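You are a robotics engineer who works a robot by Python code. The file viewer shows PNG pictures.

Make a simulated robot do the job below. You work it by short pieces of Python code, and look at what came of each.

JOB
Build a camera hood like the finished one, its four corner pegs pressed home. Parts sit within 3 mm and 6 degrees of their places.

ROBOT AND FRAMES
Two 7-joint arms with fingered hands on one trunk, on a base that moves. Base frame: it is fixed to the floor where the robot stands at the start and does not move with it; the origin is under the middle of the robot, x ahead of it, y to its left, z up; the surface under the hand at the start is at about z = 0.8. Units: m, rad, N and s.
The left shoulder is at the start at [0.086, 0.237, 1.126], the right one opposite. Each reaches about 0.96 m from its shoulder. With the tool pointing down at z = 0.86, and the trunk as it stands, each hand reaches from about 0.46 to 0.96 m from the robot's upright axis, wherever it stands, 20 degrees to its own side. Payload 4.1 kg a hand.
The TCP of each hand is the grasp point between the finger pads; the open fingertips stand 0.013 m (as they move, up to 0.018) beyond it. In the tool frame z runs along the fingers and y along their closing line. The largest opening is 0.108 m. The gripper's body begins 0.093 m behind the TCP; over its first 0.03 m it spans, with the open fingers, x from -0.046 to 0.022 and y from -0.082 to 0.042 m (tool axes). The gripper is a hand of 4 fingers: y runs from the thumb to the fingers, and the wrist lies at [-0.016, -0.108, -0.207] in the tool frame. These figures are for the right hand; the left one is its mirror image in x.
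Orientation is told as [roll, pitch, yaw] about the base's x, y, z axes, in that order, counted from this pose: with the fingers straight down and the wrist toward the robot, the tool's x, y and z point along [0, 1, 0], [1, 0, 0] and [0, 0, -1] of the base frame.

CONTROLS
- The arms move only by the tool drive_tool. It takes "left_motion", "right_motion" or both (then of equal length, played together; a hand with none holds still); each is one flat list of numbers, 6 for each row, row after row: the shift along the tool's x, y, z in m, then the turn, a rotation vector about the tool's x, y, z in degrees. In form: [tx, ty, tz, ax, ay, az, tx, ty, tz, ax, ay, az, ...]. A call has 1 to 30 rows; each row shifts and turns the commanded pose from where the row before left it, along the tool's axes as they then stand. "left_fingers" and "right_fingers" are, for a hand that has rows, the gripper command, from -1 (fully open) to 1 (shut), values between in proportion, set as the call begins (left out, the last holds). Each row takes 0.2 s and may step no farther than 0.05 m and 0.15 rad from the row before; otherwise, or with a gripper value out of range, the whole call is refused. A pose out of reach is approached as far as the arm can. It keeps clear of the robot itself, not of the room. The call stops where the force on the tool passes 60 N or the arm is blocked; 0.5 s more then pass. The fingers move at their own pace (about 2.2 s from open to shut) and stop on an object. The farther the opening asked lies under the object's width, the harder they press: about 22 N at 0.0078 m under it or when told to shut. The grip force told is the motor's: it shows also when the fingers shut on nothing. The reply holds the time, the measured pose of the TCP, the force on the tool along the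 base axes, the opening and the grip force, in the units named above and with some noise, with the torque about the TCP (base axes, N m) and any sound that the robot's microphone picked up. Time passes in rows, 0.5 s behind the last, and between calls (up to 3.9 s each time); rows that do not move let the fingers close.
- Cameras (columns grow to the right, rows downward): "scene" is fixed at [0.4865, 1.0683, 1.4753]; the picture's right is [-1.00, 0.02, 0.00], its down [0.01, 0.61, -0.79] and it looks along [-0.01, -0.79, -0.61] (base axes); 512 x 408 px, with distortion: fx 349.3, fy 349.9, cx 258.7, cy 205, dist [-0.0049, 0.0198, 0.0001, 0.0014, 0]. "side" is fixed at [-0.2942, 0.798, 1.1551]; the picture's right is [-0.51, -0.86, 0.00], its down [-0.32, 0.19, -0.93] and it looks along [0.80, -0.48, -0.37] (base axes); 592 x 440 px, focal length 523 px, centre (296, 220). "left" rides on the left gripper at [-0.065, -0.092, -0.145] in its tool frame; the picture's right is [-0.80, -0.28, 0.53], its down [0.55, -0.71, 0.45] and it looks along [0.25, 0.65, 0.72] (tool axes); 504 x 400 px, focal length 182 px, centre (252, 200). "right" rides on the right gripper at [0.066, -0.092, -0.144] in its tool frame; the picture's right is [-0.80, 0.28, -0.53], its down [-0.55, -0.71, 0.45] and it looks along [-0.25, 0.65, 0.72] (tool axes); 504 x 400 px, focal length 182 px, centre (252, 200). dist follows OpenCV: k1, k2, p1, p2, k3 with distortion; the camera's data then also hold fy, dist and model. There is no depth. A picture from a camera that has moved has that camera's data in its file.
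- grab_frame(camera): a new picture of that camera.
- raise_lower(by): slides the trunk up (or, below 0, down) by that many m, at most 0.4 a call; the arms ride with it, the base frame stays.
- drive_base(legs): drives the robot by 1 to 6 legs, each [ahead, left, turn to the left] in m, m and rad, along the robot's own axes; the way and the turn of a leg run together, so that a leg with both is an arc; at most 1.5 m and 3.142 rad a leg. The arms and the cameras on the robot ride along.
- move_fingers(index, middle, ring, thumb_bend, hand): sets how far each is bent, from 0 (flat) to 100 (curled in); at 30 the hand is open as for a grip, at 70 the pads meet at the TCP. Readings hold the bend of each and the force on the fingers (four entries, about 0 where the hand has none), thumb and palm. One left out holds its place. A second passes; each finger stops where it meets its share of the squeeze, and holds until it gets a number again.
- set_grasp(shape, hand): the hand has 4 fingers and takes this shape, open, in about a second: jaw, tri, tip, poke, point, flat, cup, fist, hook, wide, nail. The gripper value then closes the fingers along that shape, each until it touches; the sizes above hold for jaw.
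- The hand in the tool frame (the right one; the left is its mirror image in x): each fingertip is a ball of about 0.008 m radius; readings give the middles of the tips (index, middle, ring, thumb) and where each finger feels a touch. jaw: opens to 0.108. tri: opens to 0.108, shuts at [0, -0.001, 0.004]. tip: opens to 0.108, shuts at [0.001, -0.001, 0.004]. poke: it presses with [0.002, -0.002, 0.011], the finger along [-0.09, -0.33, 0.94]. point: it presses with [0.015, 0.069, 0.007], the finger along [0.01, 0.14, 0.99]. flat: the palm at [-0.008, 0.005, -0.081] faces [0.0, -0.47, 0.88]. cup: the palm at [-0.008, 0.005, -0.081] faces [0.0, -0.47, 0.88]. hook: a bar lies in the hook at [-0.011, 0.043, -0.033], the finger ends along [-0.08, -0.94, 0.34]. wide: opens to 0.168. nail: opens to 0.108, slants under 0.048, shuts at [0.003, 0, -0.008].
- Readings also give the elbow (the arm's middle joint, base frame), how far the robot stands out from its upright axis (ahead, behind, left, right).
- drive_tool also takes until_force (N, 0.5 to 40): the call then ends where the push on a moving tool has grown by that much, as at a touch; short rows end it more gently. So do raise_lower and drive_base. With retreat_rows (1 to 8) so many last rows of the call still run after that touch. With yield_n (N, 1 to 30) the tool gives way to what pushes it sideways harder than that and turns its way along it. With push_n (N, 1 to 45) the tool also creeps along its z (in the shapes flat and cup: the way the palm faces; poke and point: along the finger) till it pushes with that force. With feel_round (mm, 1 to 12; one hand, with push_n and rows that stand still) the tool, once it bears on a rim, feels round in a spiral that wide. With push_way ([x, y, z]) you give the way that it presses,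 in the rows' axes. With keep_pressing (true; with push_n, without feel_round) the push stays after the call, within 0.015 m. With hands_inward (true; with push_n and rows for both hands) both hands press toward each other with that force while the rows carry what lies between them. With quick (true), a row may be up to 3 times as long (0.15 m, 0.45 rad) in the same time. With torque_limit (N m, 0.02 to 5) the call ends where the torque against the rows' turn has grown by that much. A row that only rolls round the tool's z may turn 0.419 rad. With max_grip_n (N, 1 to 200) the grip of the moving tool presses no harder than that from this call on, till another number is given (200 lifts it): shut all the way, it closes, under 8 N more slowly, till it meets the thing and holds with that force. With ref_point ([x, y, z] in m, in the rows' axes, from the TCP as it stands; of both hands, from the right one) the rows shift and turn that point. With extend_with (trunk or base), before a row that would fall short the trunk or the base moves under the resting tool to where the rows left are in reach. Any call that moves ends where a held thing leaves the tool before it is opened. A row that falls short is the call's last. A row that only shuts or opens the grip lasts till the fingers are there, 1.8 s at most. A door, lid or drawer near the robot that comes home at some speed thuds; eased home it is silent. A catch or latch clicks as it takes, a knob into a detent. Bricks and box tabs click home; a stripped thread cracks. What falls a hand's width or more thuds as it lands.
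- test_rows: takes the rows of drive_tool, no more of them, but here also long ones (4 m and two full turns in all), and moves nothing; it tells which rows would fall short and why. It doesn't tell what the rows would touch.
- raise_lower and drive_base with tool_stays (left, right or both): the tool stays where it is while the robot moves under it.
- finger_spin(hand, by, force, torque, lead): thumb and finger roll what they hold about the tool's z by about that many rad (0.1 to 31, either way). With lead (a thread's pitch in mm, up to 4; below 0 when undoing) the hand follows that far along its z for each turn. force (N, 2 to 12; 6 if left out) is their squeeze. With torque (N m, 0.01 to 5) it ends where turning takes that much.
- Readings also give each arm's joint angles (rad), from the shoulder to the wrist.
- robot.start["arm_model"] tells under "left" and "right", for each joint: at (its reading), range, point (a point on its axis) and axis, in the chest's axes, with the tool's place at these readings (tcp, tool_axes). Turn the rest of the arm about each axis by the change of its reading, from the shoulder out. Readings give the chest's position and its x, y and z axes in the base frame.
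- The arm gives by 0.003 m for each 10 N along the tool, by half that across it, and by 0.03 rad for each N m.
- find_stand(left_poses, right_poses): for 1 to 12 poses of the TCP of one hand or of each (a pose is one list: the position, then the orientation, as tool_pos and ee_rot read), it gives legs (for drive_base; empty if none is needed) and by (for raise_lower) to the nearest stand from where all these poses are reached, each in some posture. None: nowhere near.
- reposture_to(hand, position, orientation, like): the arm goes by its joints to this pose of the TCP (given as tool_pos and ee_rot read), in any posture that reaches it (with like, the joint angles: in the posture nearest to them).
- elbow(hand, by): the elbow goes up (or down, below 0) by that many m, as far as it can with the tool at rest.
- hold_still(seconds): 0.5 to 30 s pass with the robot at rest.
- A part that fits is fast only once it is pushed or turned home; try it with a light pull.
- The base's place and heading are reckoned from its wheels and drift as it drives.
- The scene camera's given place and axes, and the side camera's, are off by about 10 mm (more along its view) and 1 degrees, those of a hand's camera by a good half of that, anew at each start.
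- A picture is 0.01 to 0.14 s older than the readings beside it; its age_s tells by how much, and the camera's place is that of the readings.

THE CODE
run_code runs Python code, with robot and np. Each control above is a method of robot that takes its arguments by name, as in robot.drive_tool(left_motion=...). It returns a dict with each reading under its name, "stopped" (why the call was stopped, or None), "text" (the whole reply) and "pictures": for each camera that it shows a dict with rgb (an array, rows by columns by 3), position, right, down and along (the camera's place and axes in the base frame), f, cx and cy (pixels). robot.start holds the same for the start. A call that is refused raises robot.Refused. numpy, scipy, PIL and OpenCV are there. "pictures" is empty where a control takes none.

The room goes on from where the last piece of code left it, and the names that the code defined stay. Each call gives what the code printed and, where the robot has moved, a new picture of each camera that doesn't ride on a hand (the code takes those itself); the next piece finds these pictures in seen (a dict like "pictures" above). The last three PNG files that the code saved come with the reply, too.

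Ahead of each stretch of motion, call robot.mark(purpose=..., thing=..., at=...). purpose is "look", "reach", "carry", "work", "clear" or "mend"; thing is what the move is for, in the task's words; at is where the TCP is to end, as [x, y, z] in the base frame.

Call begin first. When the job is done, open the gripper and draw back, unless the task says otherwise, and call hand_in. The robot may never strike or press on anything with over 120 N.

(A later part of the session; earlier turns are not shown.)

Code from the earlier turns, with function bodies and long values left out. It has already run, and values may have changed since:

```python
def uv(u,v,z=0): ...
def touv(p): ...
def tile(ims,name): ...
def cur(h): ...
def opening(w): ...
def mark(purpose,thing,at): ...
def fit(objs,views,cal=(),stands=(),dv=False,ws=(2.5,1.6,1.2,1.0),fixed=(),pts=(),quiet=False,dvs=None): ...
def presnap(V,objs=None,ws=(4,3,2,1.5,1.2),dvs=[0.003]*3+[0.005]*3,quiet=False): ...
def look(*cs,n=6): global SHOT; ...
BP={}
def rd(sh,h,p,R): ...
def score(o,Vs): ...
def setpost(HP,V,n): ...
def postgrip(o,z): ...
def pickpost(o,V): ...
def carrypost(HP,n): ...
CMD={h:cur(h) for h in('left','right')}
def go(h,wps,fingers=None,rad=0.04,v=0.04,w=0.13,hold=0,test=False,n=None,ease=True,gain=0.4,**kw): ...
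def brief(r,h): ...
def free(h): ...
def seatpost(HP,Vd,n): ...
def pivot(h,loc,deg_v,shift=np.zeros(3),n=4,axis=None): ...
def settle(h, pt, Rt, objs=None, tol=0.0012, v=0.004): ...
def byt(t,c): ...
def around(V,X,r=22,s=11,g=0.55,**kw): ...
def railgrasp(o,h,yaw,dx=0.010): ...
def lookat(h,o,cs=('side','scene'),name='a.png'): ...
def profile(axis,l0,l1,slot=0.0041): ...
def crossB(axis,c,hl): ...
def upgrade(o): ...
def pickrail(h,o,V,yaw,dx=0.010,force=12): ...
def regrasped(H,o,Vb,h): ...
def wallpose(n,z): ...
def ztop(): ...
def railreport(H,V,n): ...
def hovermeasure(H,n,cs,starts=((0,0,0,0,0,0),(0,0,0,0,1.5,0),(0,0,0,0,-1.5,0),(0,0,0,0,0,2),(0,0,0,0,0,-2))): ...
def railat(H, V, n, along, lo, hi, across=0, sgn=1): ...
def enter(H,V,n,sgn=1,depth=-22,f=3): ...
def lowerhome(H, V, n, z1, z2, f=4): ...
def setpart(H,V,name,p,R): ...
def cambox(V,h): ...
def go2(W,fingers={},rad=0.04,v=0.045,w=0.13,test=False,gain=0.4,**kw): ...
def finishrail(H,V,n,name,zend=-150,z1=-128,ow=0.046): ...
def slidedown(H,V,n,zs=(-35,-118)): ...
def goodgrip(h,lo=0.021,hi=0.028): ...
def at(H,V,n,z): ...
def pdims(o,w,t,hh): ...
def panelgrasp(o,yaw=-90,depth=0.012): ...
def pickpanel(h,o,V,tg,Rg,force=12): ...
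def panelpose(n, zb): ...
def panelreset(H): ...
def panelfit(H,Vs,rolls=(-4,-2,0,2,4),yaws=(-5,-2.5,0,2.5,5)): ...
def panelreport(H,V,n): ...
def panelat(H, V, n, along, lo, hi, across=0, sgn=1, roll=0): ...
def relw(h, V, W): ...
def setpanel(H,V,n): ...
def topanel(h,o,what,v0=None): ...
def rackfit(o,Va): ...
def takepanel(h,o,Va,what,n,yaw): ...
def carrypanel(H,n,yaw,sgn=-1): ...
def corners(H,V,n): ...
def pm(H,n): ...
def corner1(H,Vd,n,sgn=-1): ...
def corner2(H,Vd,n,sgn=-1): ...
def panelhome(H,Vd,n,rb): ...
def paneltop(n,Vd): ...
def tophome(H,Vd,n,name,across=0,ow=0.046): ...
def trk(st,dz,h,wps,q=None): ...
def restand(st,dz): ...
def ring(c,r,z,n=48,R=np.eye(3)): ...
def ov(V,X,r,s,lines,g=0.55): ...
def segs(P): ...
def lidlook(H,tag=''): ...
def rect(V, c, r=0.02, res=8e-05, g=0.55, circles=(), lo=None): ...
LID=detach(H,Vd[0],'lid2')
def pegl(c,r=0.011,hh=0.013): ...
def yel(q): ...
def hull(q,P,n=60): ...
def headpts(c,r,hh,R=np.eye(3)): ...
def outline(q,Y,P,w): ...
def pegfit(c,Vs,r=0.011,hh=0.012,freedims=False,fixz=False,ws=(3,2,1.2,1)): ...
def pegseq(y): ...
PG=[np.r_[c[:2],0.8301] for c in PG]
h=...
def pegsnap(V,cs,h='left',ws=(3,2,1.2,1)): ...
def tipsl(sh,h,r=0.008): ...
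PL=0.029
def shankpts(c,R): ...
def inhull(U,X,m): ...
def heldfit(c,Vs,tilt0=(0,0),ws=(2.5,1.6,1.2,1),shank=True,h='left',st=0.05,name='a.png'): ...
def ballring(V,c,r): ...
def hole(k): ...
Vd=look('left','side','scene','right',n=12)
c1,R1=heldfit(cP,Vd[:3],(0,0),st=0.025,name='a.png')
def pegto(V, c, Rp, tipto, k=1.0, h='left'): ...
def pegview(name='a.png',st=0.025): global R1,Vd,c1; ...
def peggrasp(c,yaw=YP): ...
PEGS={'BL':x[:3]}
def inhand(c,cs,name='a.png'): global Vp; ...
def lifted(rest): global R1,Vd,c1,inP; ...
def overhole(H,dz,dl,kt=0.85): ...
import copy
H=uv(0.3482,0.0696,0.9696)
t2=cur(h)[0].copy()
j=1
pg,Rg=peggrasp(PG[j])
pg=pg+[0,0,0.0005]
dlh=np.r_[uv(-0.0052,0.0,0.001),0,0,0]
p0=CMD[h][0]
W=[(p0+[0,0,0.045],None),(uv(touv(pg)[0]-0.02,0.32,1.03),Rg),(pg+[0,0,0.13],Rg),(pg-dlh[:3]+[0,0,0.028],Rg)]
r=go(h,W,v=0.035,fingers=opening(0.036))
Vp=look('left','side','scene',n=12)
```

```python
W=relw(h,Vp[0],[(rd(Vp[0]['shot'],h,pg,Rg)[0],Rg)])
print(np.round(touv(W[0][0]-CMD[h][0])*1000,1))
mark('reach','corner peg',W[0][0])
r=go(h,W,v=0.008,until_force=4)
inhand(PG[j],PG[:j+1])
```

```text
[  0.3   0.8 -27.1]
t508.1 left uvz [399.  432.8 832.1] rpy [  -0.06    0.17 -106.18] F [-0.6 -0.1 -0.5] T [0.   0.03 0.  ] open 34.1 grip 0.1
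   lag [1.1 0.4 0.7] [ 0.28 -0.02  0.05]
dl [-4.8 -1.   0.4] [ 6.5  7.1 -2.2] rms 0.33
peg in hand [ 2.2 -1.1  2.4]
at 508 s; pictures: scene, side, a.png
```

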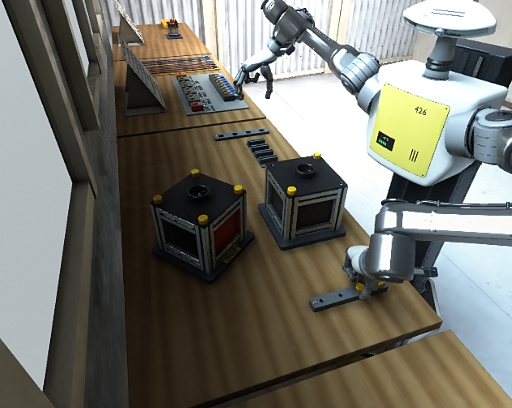

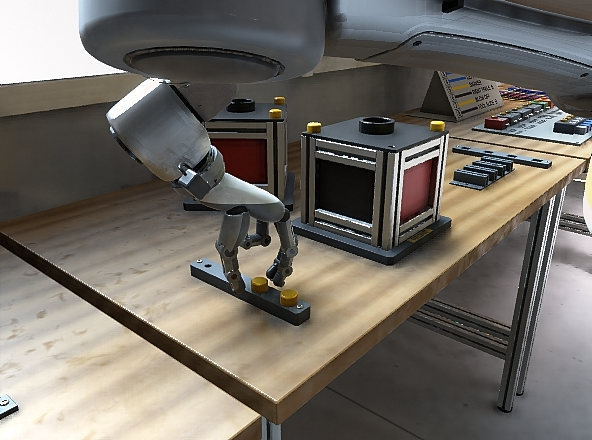

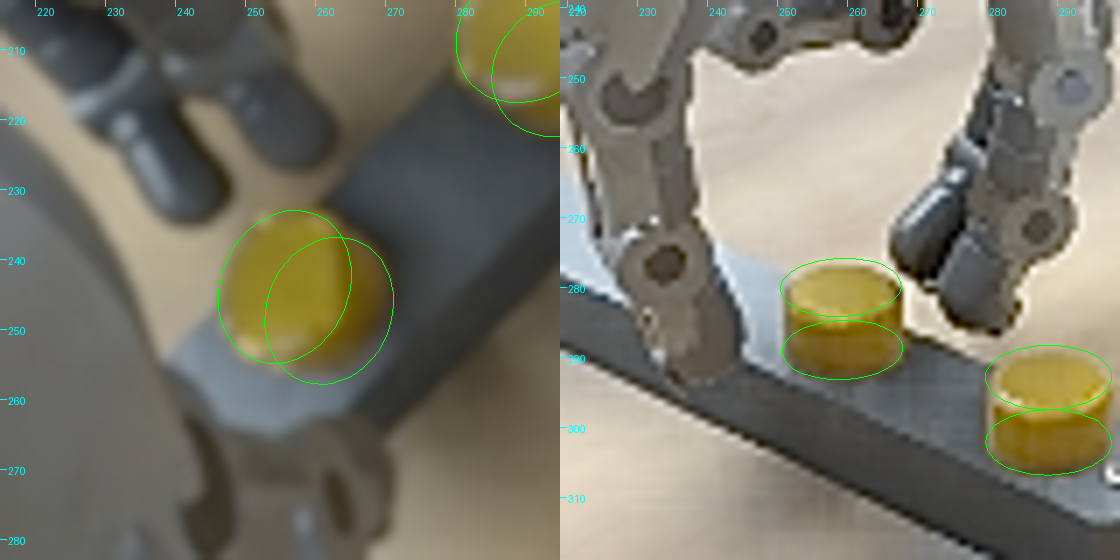

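```python
W=relw(h,Vp[0],[(rd(Vp[0]['shot'],h,pg,Rg)[0],Rg)])
dp=W[0][0]-CMD[h][0]; print(np.round(touv(dp)*1000,1))
mark('reach','corner peg',W[0][0])
r=go(h,[(CMD[h][0]+0.8*dp,None)],fingers=1,n=1,hold=4,max_grip_n=20)
print(r['left_finger forces'],r['left_fingertips'],r['left_bend'])
inhand(PG[j],PG[:j+1],'b.png')
t,R=Vp[0]['shot'].pose(h); e=R.T@(PG[j]-t)
assert -0.001<e[2]<0.003 and min(np.array(r['left_finger forces'])[[0,1,4]])>3
k='BR'; H=hole(k)
inP=(e,R.T)
mark('carry','corner peg',H+[0,0,0.037])
r=go(h,[(CMD[h][0]+[0,0,0.034],None)],v=0.008,until_force=12)
print(r['left_finger forces'],r['left_fingertips'],r['left_bend'])
lifted(PG[:j])
```

```text
[-1.3 -0.3 -1.1]
t509.6 left uvz [398.1 432.3 831.2] rpy [  -0.06    0.17 -106.18] F [-0.4  0.6  1. ] T [-0.03 -0.01  0.03] open 15.3 grip 17.1
   lag [ 0.8 -0.   0.4] [ 0.17 -0.01  0.03]
[7.3, 6.7, 0.0, 0.0, 14.7, 0.0] [[-0.0086, 0.0145, 0.0042], [0.0099, 0.0149, 0.0028], [0.0271, -0.0071, -0.0632], [-0.0003, -0.0146, 0.0036]] [65.0, 65.0, 97.0, 65.0]
dl [-4.9 -0.6 -1.2] [ 6.1  8.4 -0.1] rms 0.27
peg in hand [ 3.1 -1.5 -0.2]
t511.7 left uvz [397.5 431.5 864.5] rpy [   0.06    0.17 -106.18] F [-0.3 -0.1  0.1] T [-0.01 -0.03  0.02] open 13.7 grip 16.7
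   lag [-0.1 -0.8 -0.5] [ 0.07 -0.12  0.02]
[7.0, 7.5, 0.0, 0.0, 15.2, 0.0] [[-0.0086, 0.0145, 0.0042], [0.0099, 0.0149, 0.0028], [0.0272, -0.0044, -0.0707], [-0.0003, -0.0146, 0.0036]] [65.0, 65.0, 100.0, 65.0]
dl [-4.9 -2.  -1.4] [-1.9  5.1 -0.1] rms 0.24
head in hand [ 3.4 -1.3 -0.6] tilt uv [1.2 0.2] [(27, 0), (25, 30), (28, 12)] rms 0.36
at 512 s; pictures: scene, side, b.png, a.png
```

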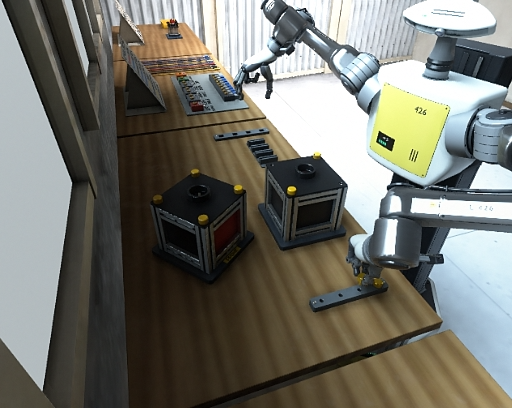

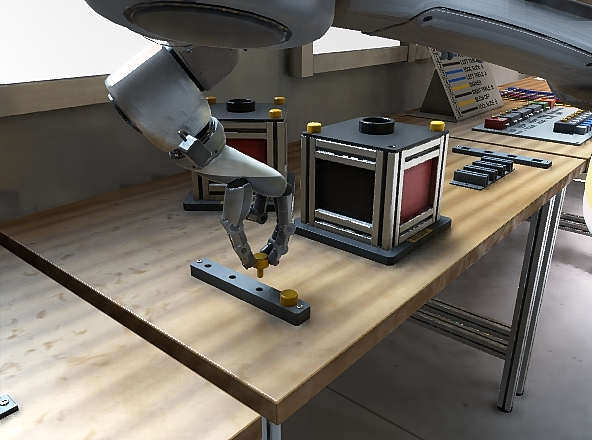

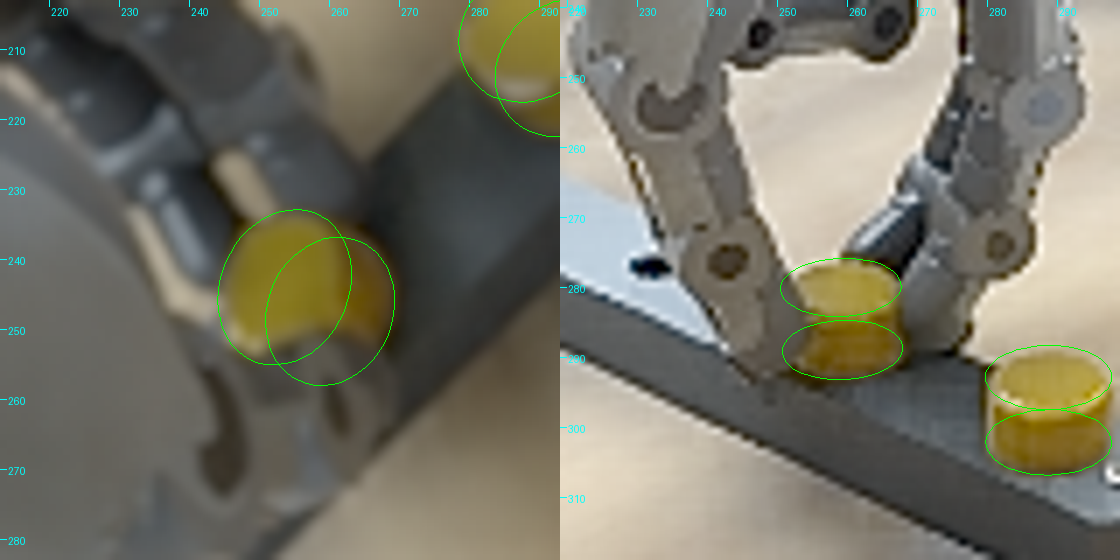

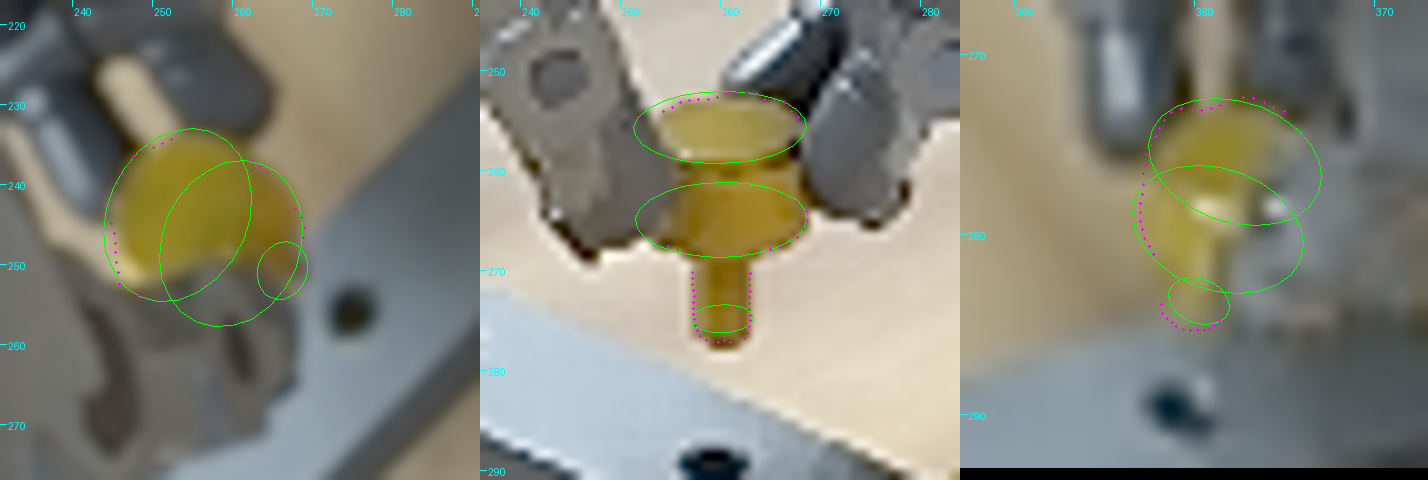

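```python
print(np.round(touv(H)*1000,1))
DLH=np.r_[uv(-0.0045,-0.001,0.0012),0.004,0,0]
pH,RH=overhole(H,0.007,DLH); p0=CMD[h][0]; a=touv(p0); b=touv(pH)
W=[(uv(a[0]+0.005,a[1]-0.01,0.96),None),(uv(0.425,0.32,1.045),RH),(uv(b[0]-0.005,b[1]+0.04,1.047),RH),(pH+[0,0,0.02],RH),(pH,RH)]
print(go(h,W,test=True))
mark('carry','corner peg',pH)
r=go(h,W,v=0.035)
Vd[0]['shot'].dl[h]=DLH.copy()
pegview(st=0.015)
```

```text
[489.3  69.7 969.4]
True
t516.3 left uvz [ 490.4   72.  1005.6] rpy [   0.4    -1.03 -106.13] F [ 0.8 -0.7  0.2] T [-0.04  0.01  0.04] open 13.5 grip 20.1
   lag [0.2 1.7 2. ] [ 0.02 -0.16 -0.12]
predicted tip off [0.3 2.1 8.9]
head in hand [ 3.1 -0.5  0.2] tilt uv [-0.4 -0. ] [(29, 0), (20, 24), (0, 0)] rms 0.36
tip off [-0.3  1.2  8.1] top [-0.3  1.4 37.1]
at 516 s; pictures: scene, side, a.png, b.png
```

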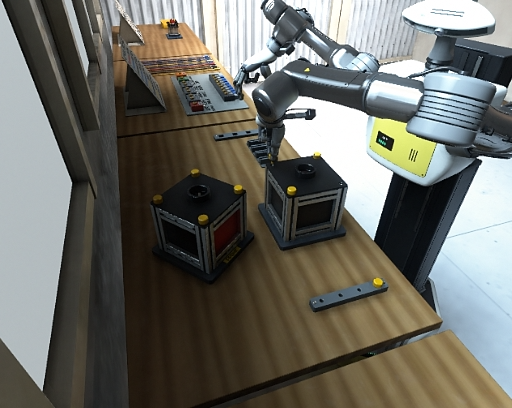

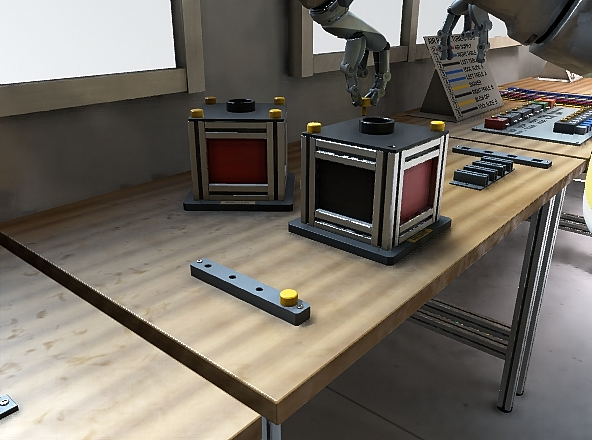

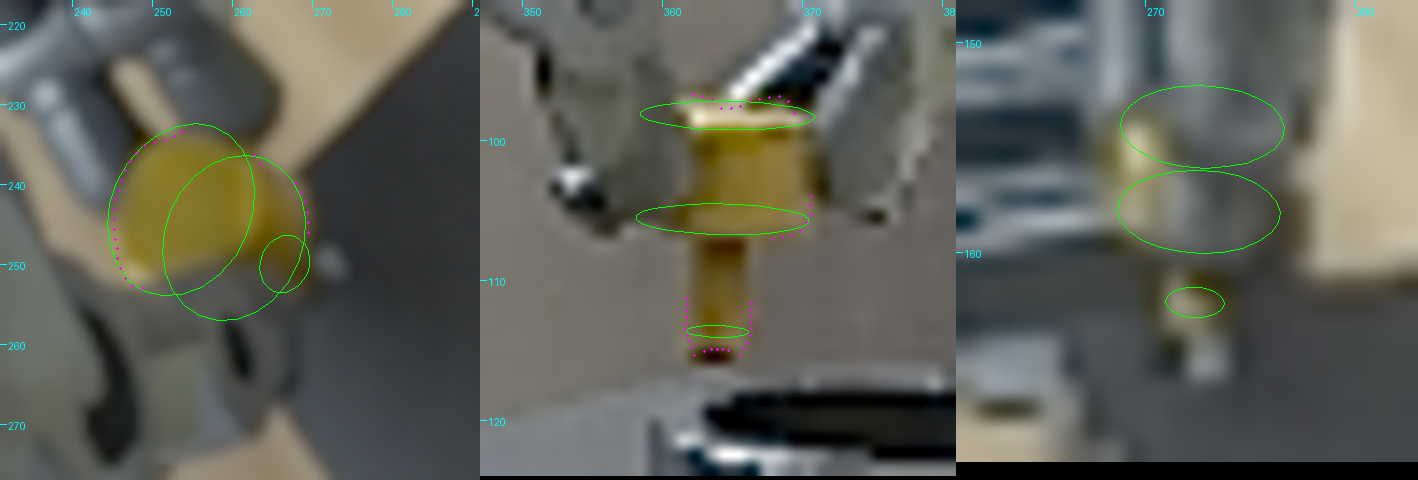

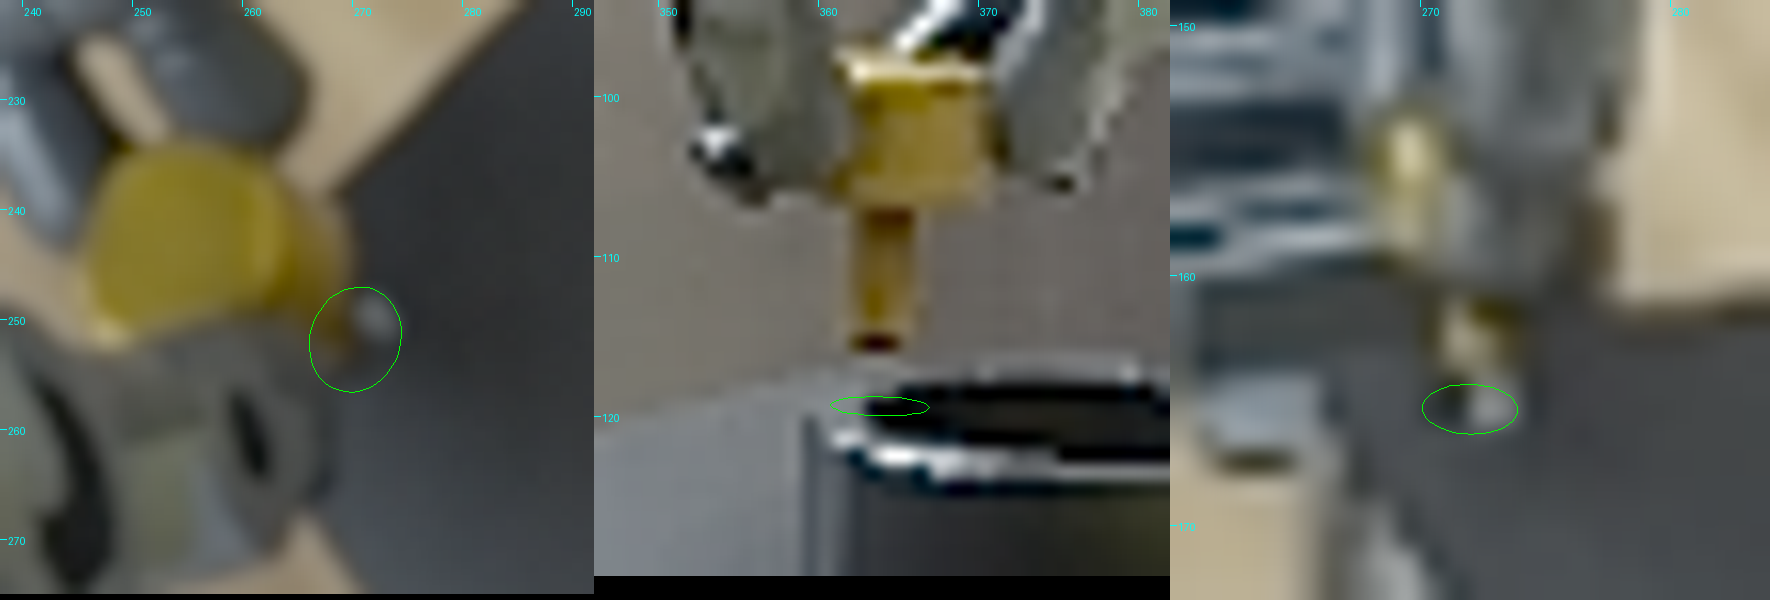

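```python
fit([LID],Vd,dv=False)
hc=LID.p+LID.R@[.07,-.07,0]; print(np.round(touv(hc)*1000,1),np.round(touv(BP[k].p)*1000,1))
H=np.r_[(0.65*hc+0.35*BP[k].p)[:2],0.9696]
t,R=Vd[0]['shot'].pose(h); inP=(R.T@(c1-t),R.T@R1)
tip=c1+R1@[0,0,-PL]; dp=H+[0,0,0.0008]-tip; print(np.round(touv(dp)*1000,1))
lag=cur(h)[0]-CMD[h][0]
mark('carry','corner peg',cur(h)[0]+dp)
r=go(h,[(CMD[h][0]+dp+0.7*lag,None)],v=0.003,until_force=4)
pegview(st=0.015)
```

```text
rms px 0.40 n 582
lid2    uvz [419.5 139.6 969.4] rpy [ 0.    0.   -0.07] sd [0.09 0.08 0.11 2.89]
[489.4  69.5 969.4] [489.4  70.  965.6]
[ 0.4 -1.2 -7. ]
t517.8 left uvz [489.7  69.4 997.5] rpy [   0.4    -1.03 -106.13] F [ 0.5 -0.1 -1. ] T [0.01 0.02 0.01] open 14.1 grip 20.2
   lag [-1.  -1.1 -0.7] [ 0.01 -0.09 -0.07]
predicted tip off [ 0.4 -0.4  0.7]
head in hand [ 3.  -1.4 -1.4] tilt uv [-1.3  0.4] [(32, 0), (7, 29), (0, 0)] rms 0.43
tip off [0.4 0.1 2.3] top [ 0.6  0.8 31.3]
at 518 s; pictures: scene, side, a.png, b.png
```

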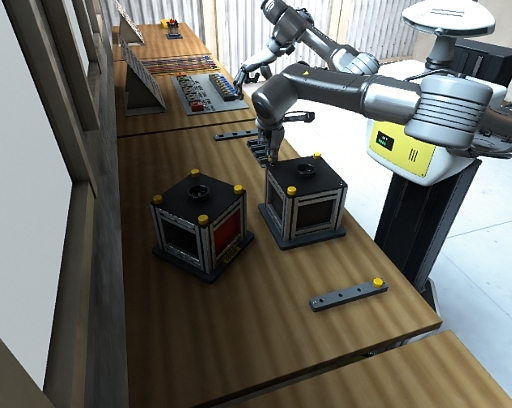

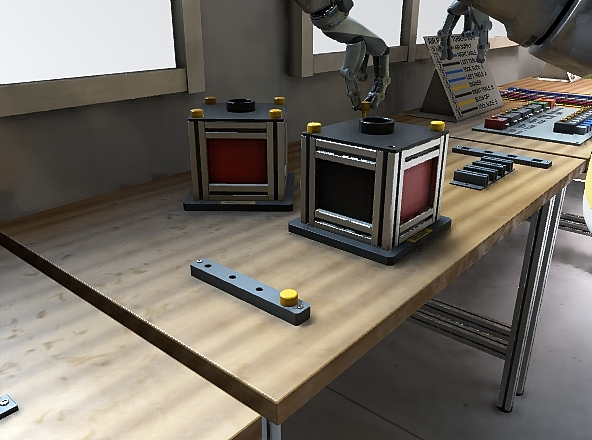

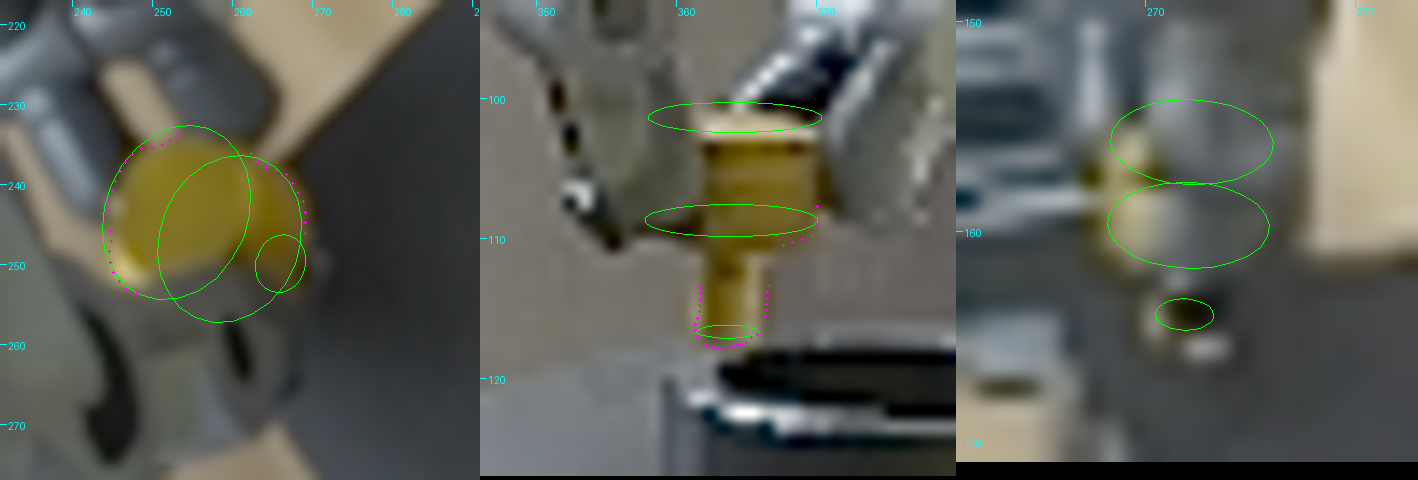

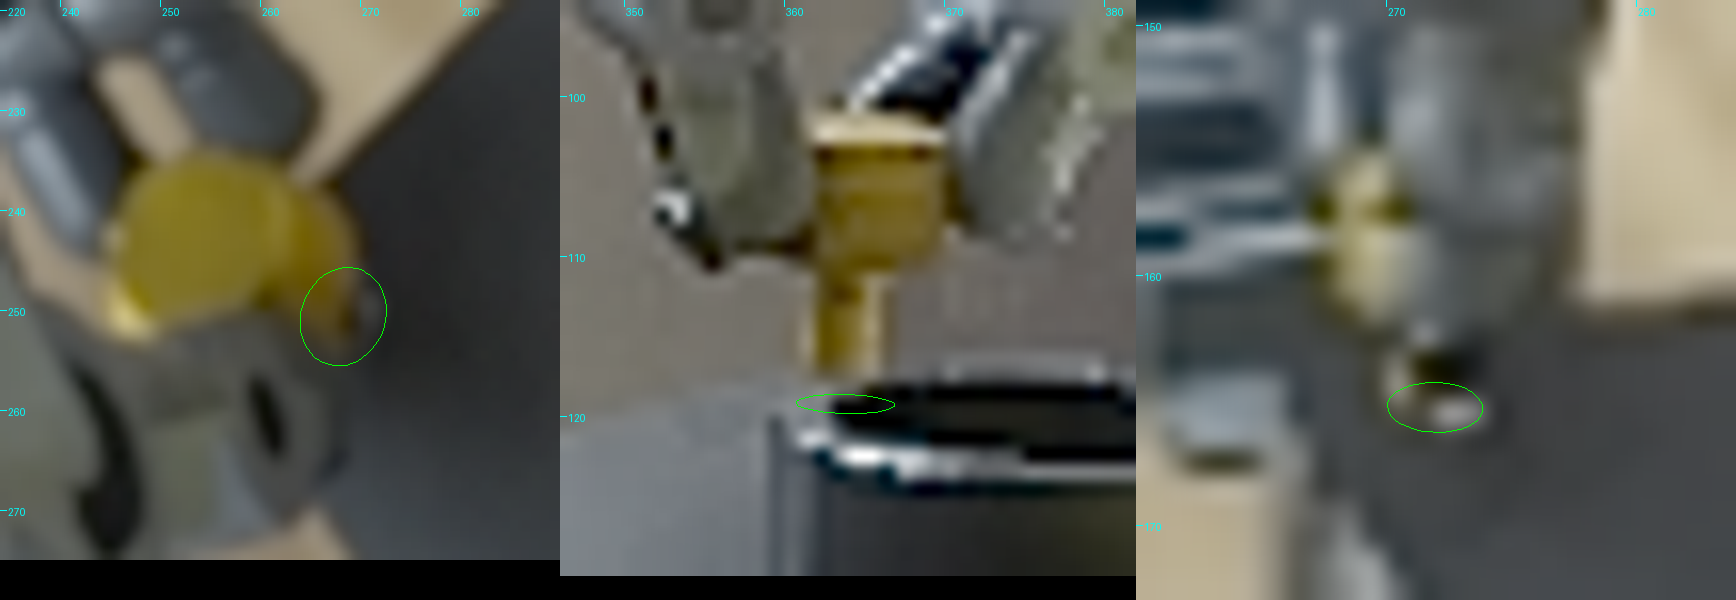

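```python
t0=cur(h)[0].copy()
mark('work','corner peg',t0-[0,0,0.013])
p0=CMD[h][0]
r=go(h,[(p0+uv(-0.0007,-0.0002,-0.002),None),(p0+uv(-0.0007,-0.0002,-0.0155),None)],v=0.0018,until_force=4.5,rad=0.001)
print(r['left_finger forces'],r['left_fingertips'],'moved',touv(cur(h)[0]-t0)*1000)
pegview(st=0.015)
```

```text
t520.3 left uvz [490.7  69.9 987.2] rpy [   0.4    -1.03 -106.13] F [0.8 0.2 1.1] T [ 0.03 -0.02  0.03] open 14.0 grip 20.2
   > stopped in row 10 (left hand): the force on the tool changed by as much as was asked; the commanded pose now lies on the row's line, as far along as the tool got
   lag [1.1 0.  0. ] [ 0.01 -0.06 -0.04]
[9.6, 12.1, 0.1, 0.0, 18.3, 0.0] [[-0.0104, 0.0141, 0.0037], [0.009, 0.0137, 0.0045], [0.0272, -0.0044, -0.0707], [0.0001, -0.0153, 0.0029]] moved [  1.0122   0.5055 -10.3   ]
predicted tip off [ -0.1  -0.5 -10.1]
head in hand [ 4.1 -0.9 -0.1] tilt uv [-0.7  0.3] [(26, 0), (12, 0), (0, 0)] rms 0.41
tip off [ 0.8 -0.5 -9.7] top [ 1.  -0.1 19.3]
at 520 s; pictures: scene, side, a.png, b.png
```

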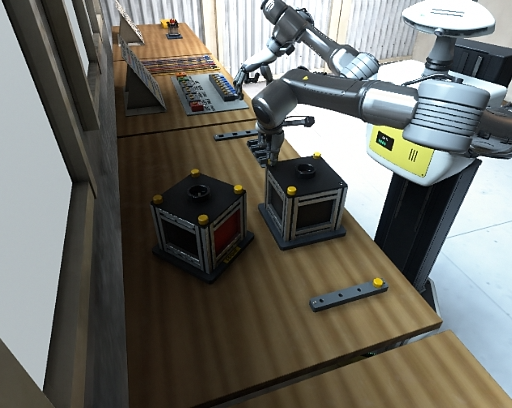

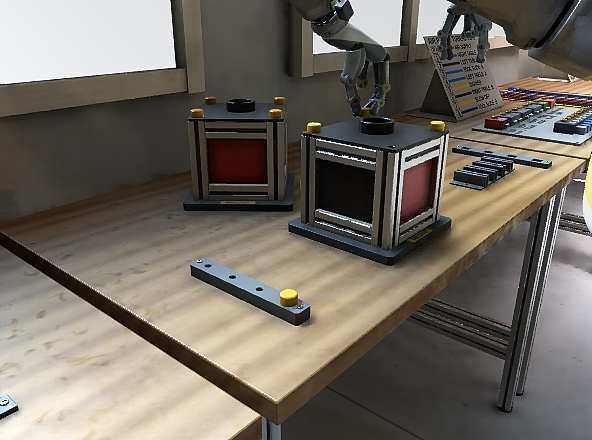

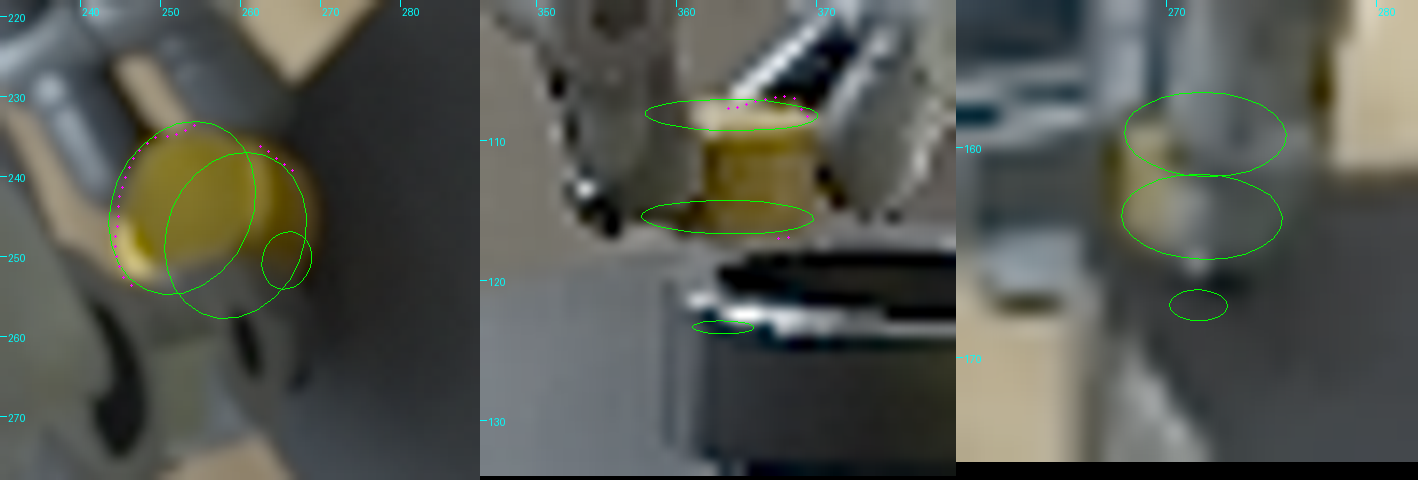

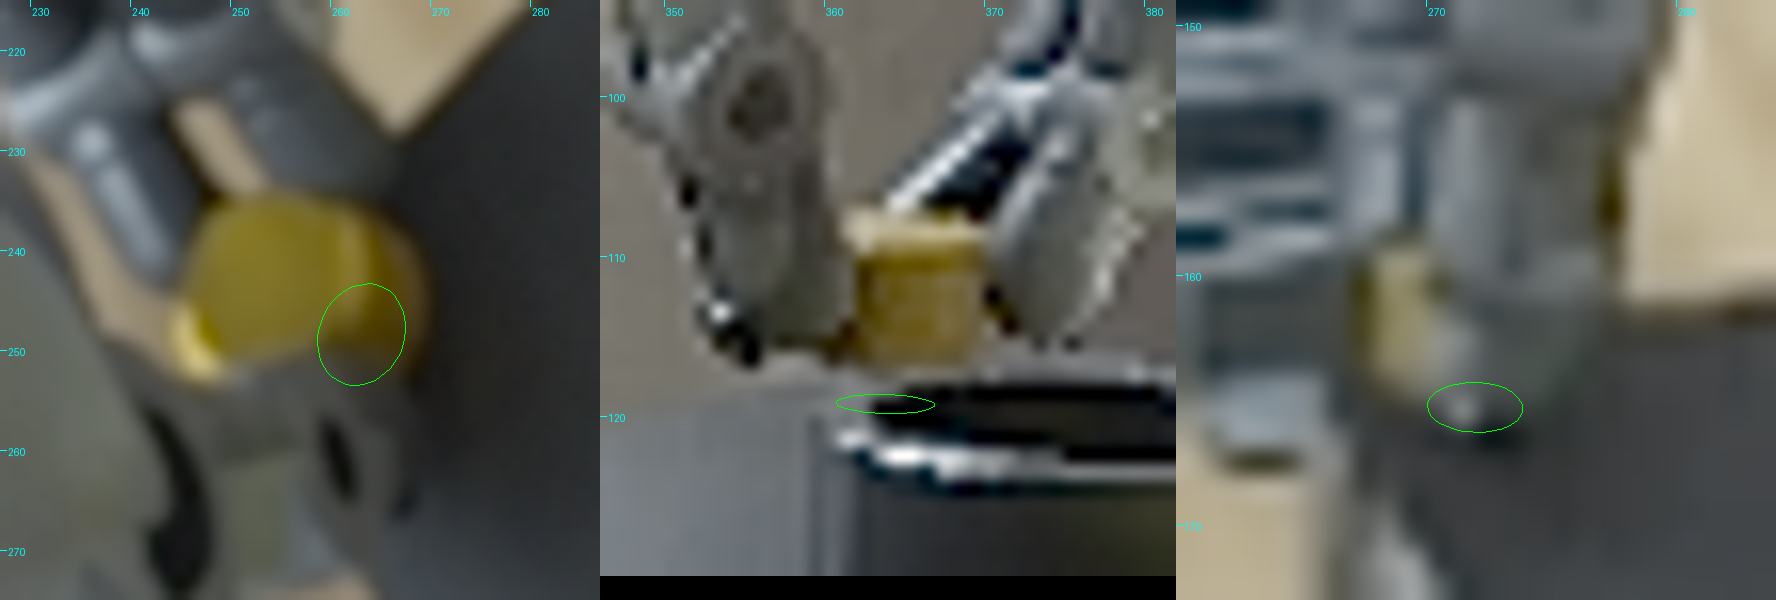

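```python
t1=cur(h)[0].copy()
mark('work','corner peg',t1-[0,0,0.006])
r=go(h,[(CMD[h][0]+uv(0,0,-0.014),None)],v=0.0015,until_force=25,ease=False,max_grip_n=25,fingers=1)
print(r['left_finger forces'],r['left_fingertips'],r['left_touch'],'sunk',(t1-cur(h)[0])[2]*1000)
pegview(st=0.003)
```

```text
t522.8 left uvz [490.   69.8 982.8] rpy [   0.63   -0.74 -106.07] F [ 1.6  2.3 17.6] T [ 0.18 -0.02 -0.03] open 14.0 grip 22.3
   > heard: snap
   lag [-0.1 -0.   9.6] [ 0.22 -0.33  0.03]
[11.2, 12.7, 0.1, 0.0, 32.7, 0.1] [[-0.0097, 0.0122, 0.0047], [0.009, 0.0137, 0.0045], [0.0272, -0.0044, -0.0707], [0.0001, -0.0153, 0.0029]] [[-0.0074, 0.011, 0.0036], [0.006, 0.0107, 0.0046], None, [-0.0014, -0.0124, 0.0054]] sunk 4.3999999999999595
predicted tip off [  0.2  -1.1 -15.7]
head in hand [ 3.5 -1.1 -0.7] tilt uv [-0.3 -0.2] [(23, 0), (9, 0), (0, 0)] rms 0.44
tip off [  0.8  -0.7 -14.7] top [ 0.6 -0.5 14.3]
at 523 s; pictures: scene, side, a.png, b.png
```

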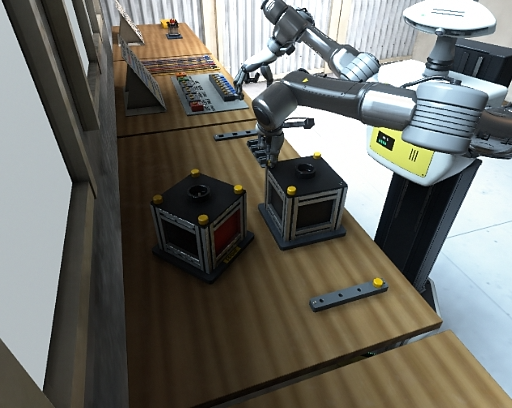

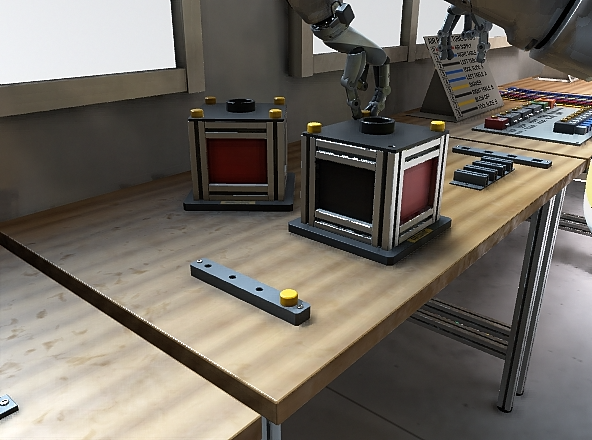

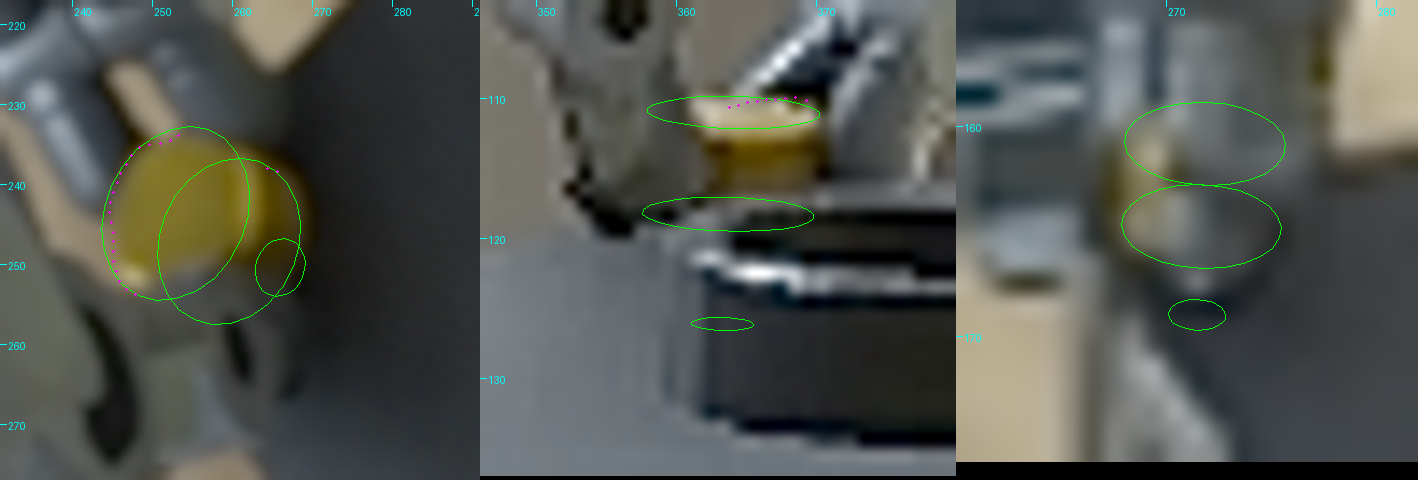

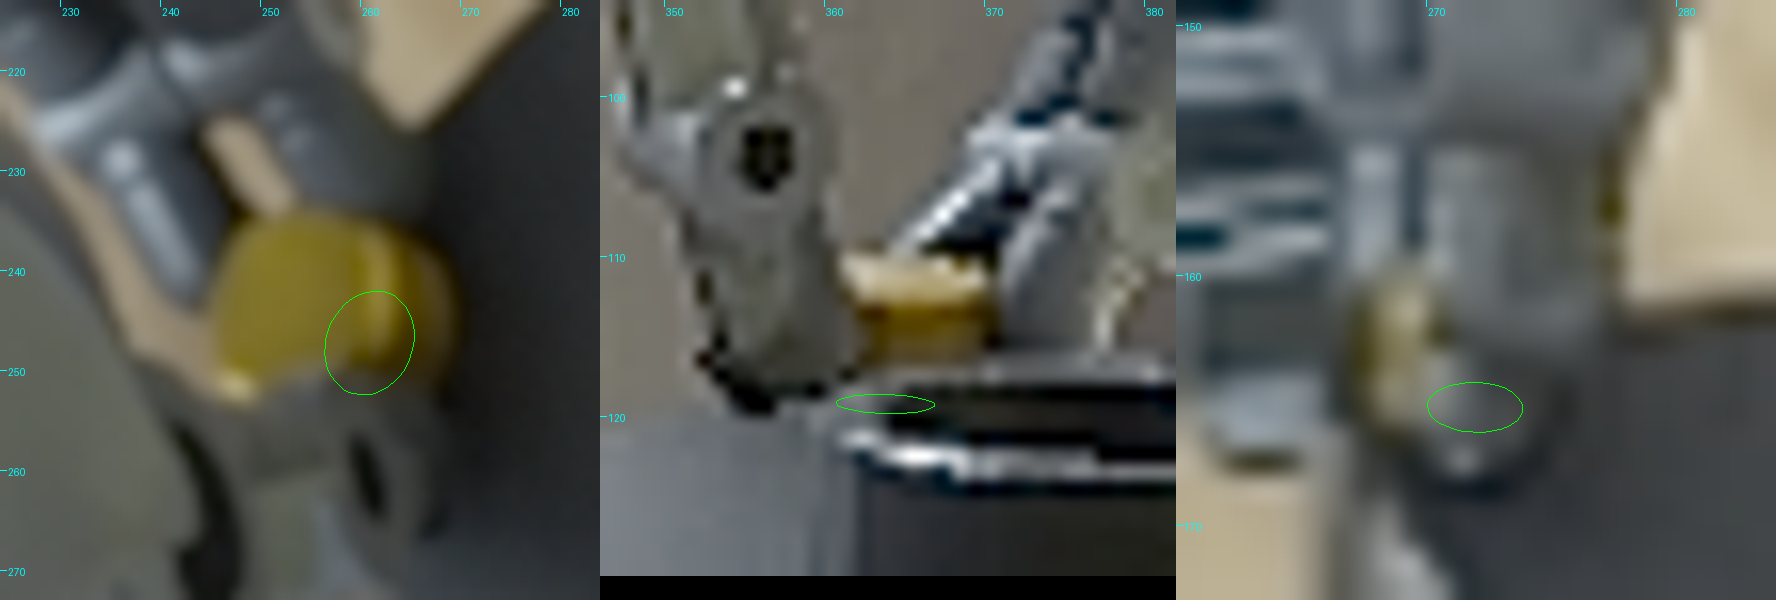

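```python
t2=cur(h)[0].copy()
mark('work','corner peg',t2+[0,0,0.002])
r=go(h,[(CMD[h][0]+uv(0,0,0.012),None)],v=0.003,hold=2,max_grip_n=18)
print(r['left_finger forces'],r['left_fingertips'],r['left_touch'],'rose',(cur(h)[0]-t2)[2]*1000)
pegview(st=0.003)
L2=copy.copy(LID)
```

```text
t524.9 left uvz [488.9  70.8 985. ] rpy [   0.34   -0.86 -106.13] F [ 0.1 -0.1 -2.7] T [ 0.    0.   -0.01] open 13.9 grip 18.2
   lag [-1.2  1.  -0.2] [ 0.1   0.11 -0.04]
[8.6, 8.9, 0.0, 0.0, 15.2, 0.1] [[-0.0095, 0.0142, 0.0044], [0.01, 0.0145, 0.0041], [0.0272, -0.0044, -0.0707], [0.0001, -0.0153, 0.0029]] [[-0.0071, 0.0099, 0.0035], [0.0061, 0.0105, 0.0044], None, [0.0004, -0.0097, 0.0034]] rose 2.1999999999999797
predicted tip off [ -0.2  -0.3 -14.4]
head in hand [ 4.  -1.2 -0.2] tilt uv [-0.4  0.1] [(24, 0), (8, 0), (0, 0)] rms 0.37
tip off [  0.9   0.2 -13.9] top [ 1.   0.4 15.1]
at 525 s; pictures: scene, side, a.png, b.png
```

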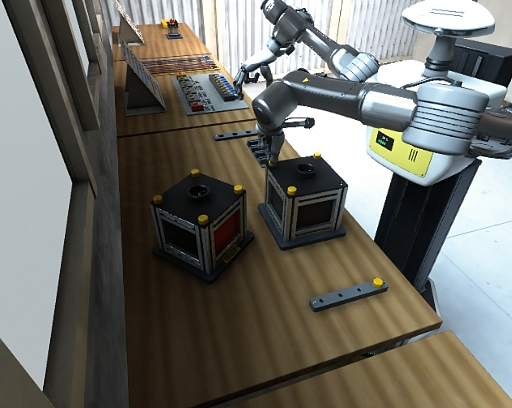

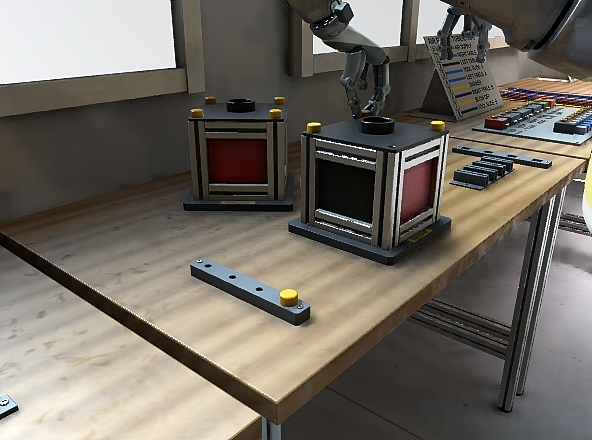

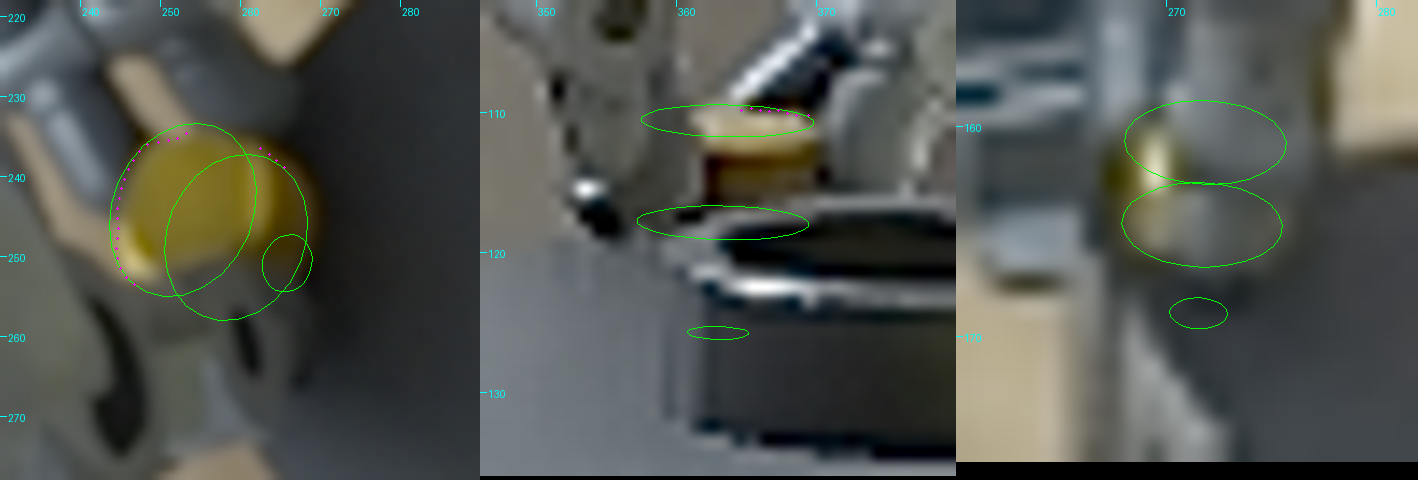

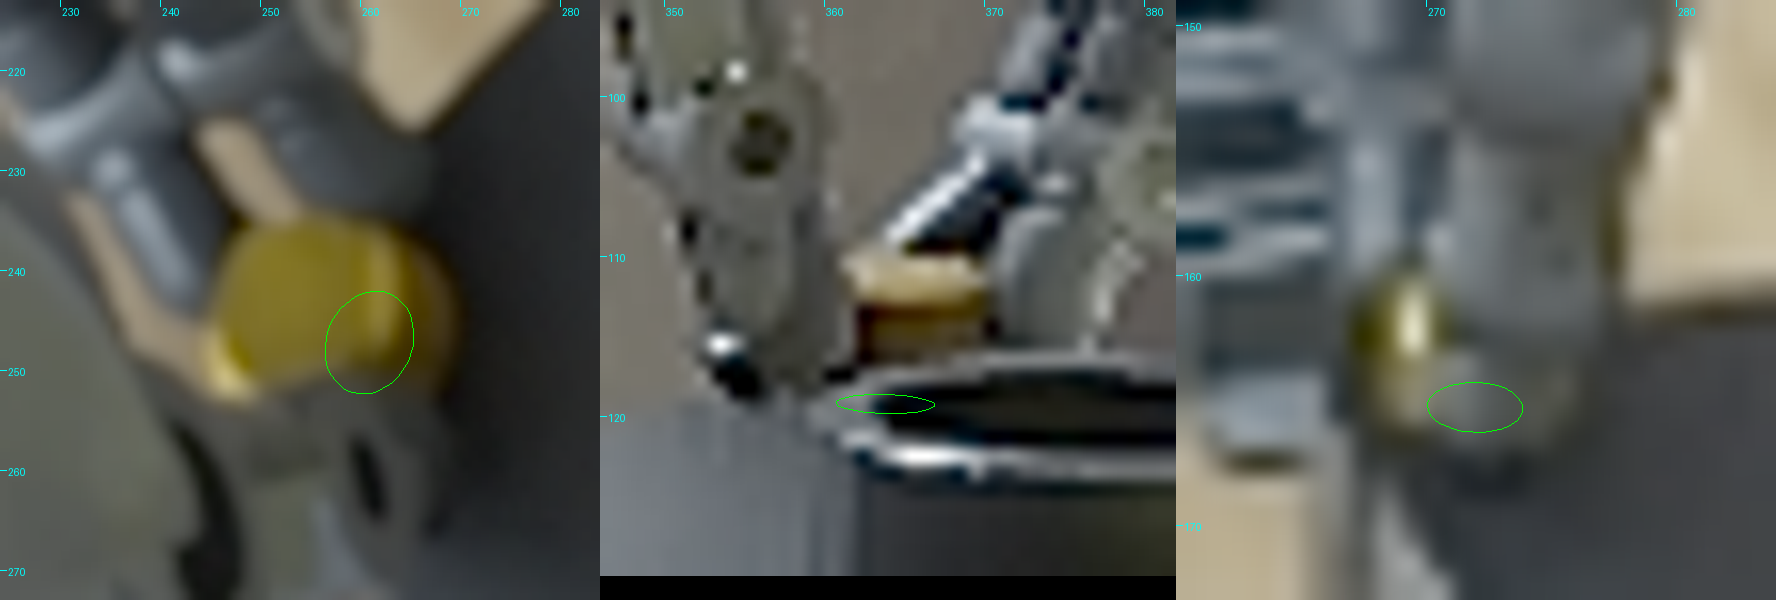

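```python
mark('work','corner peg',t2)
r=go(h,[(CMD[h][0]+uv(0,0,-0.0035),None)],v=0.0018,ease=False)
print('rose',(cur(h)[0]-t2)[2]*1000)
mark('clear','corner peg',cur(h)[0])
r=go(h,[(CMD[h][0]+uv(0,0,0.004),None)],fingers=opening(0.036),n=2,hold=3)
print(free(h),r['left_finger forces'],r['left_fingertips'])
pegview(st=0.003)
```

```text
t525.8 left uvz [490.1  71.3 982.5] rpy [   0.34   -1.2  -106.13] F [-1.1 -0.5  3.2] T [-0.04  0.   -0.01] open 14.0 grip 18.0
   lag [0.5 1.  0.9] [-0.27  0.16 -0.02]
rose -0.29999999999996696
t527.3 left uvz [490.   70.7 985.4] rpy [   0.46   -0.97 -106.18] F [ 0.1 -0.9  0.2] T [-0.03 -0.02 -0.01] open 36.2 grip 0.1
   lag [ 0.2  0.  -0.2] [ 0.03 -0.08 -0.07]
True [0.0, 0.0, 0.0, 0.1, 0.0, 0.1] [[-0.0099, 0.0247, 0.0043], [0.0105, 0.0267, 0.0045], [0.0276, -0.0079, -0.0612], [0.0012, -0.0254, 0.003]]
predicted tip off [ -0.3  -0.7 -13.1]
head in hand [ 2.1 -3.2  0.4] tilt uv [-0.5  0.1] [(37, 0), (18, 0), (0, 0)] rms 0.41
tip off [ -0.5   2.1 -13.3] top [-0.4  2.4 15.7]
at 527 s; pictures: scene, side, a.png, b.png
```

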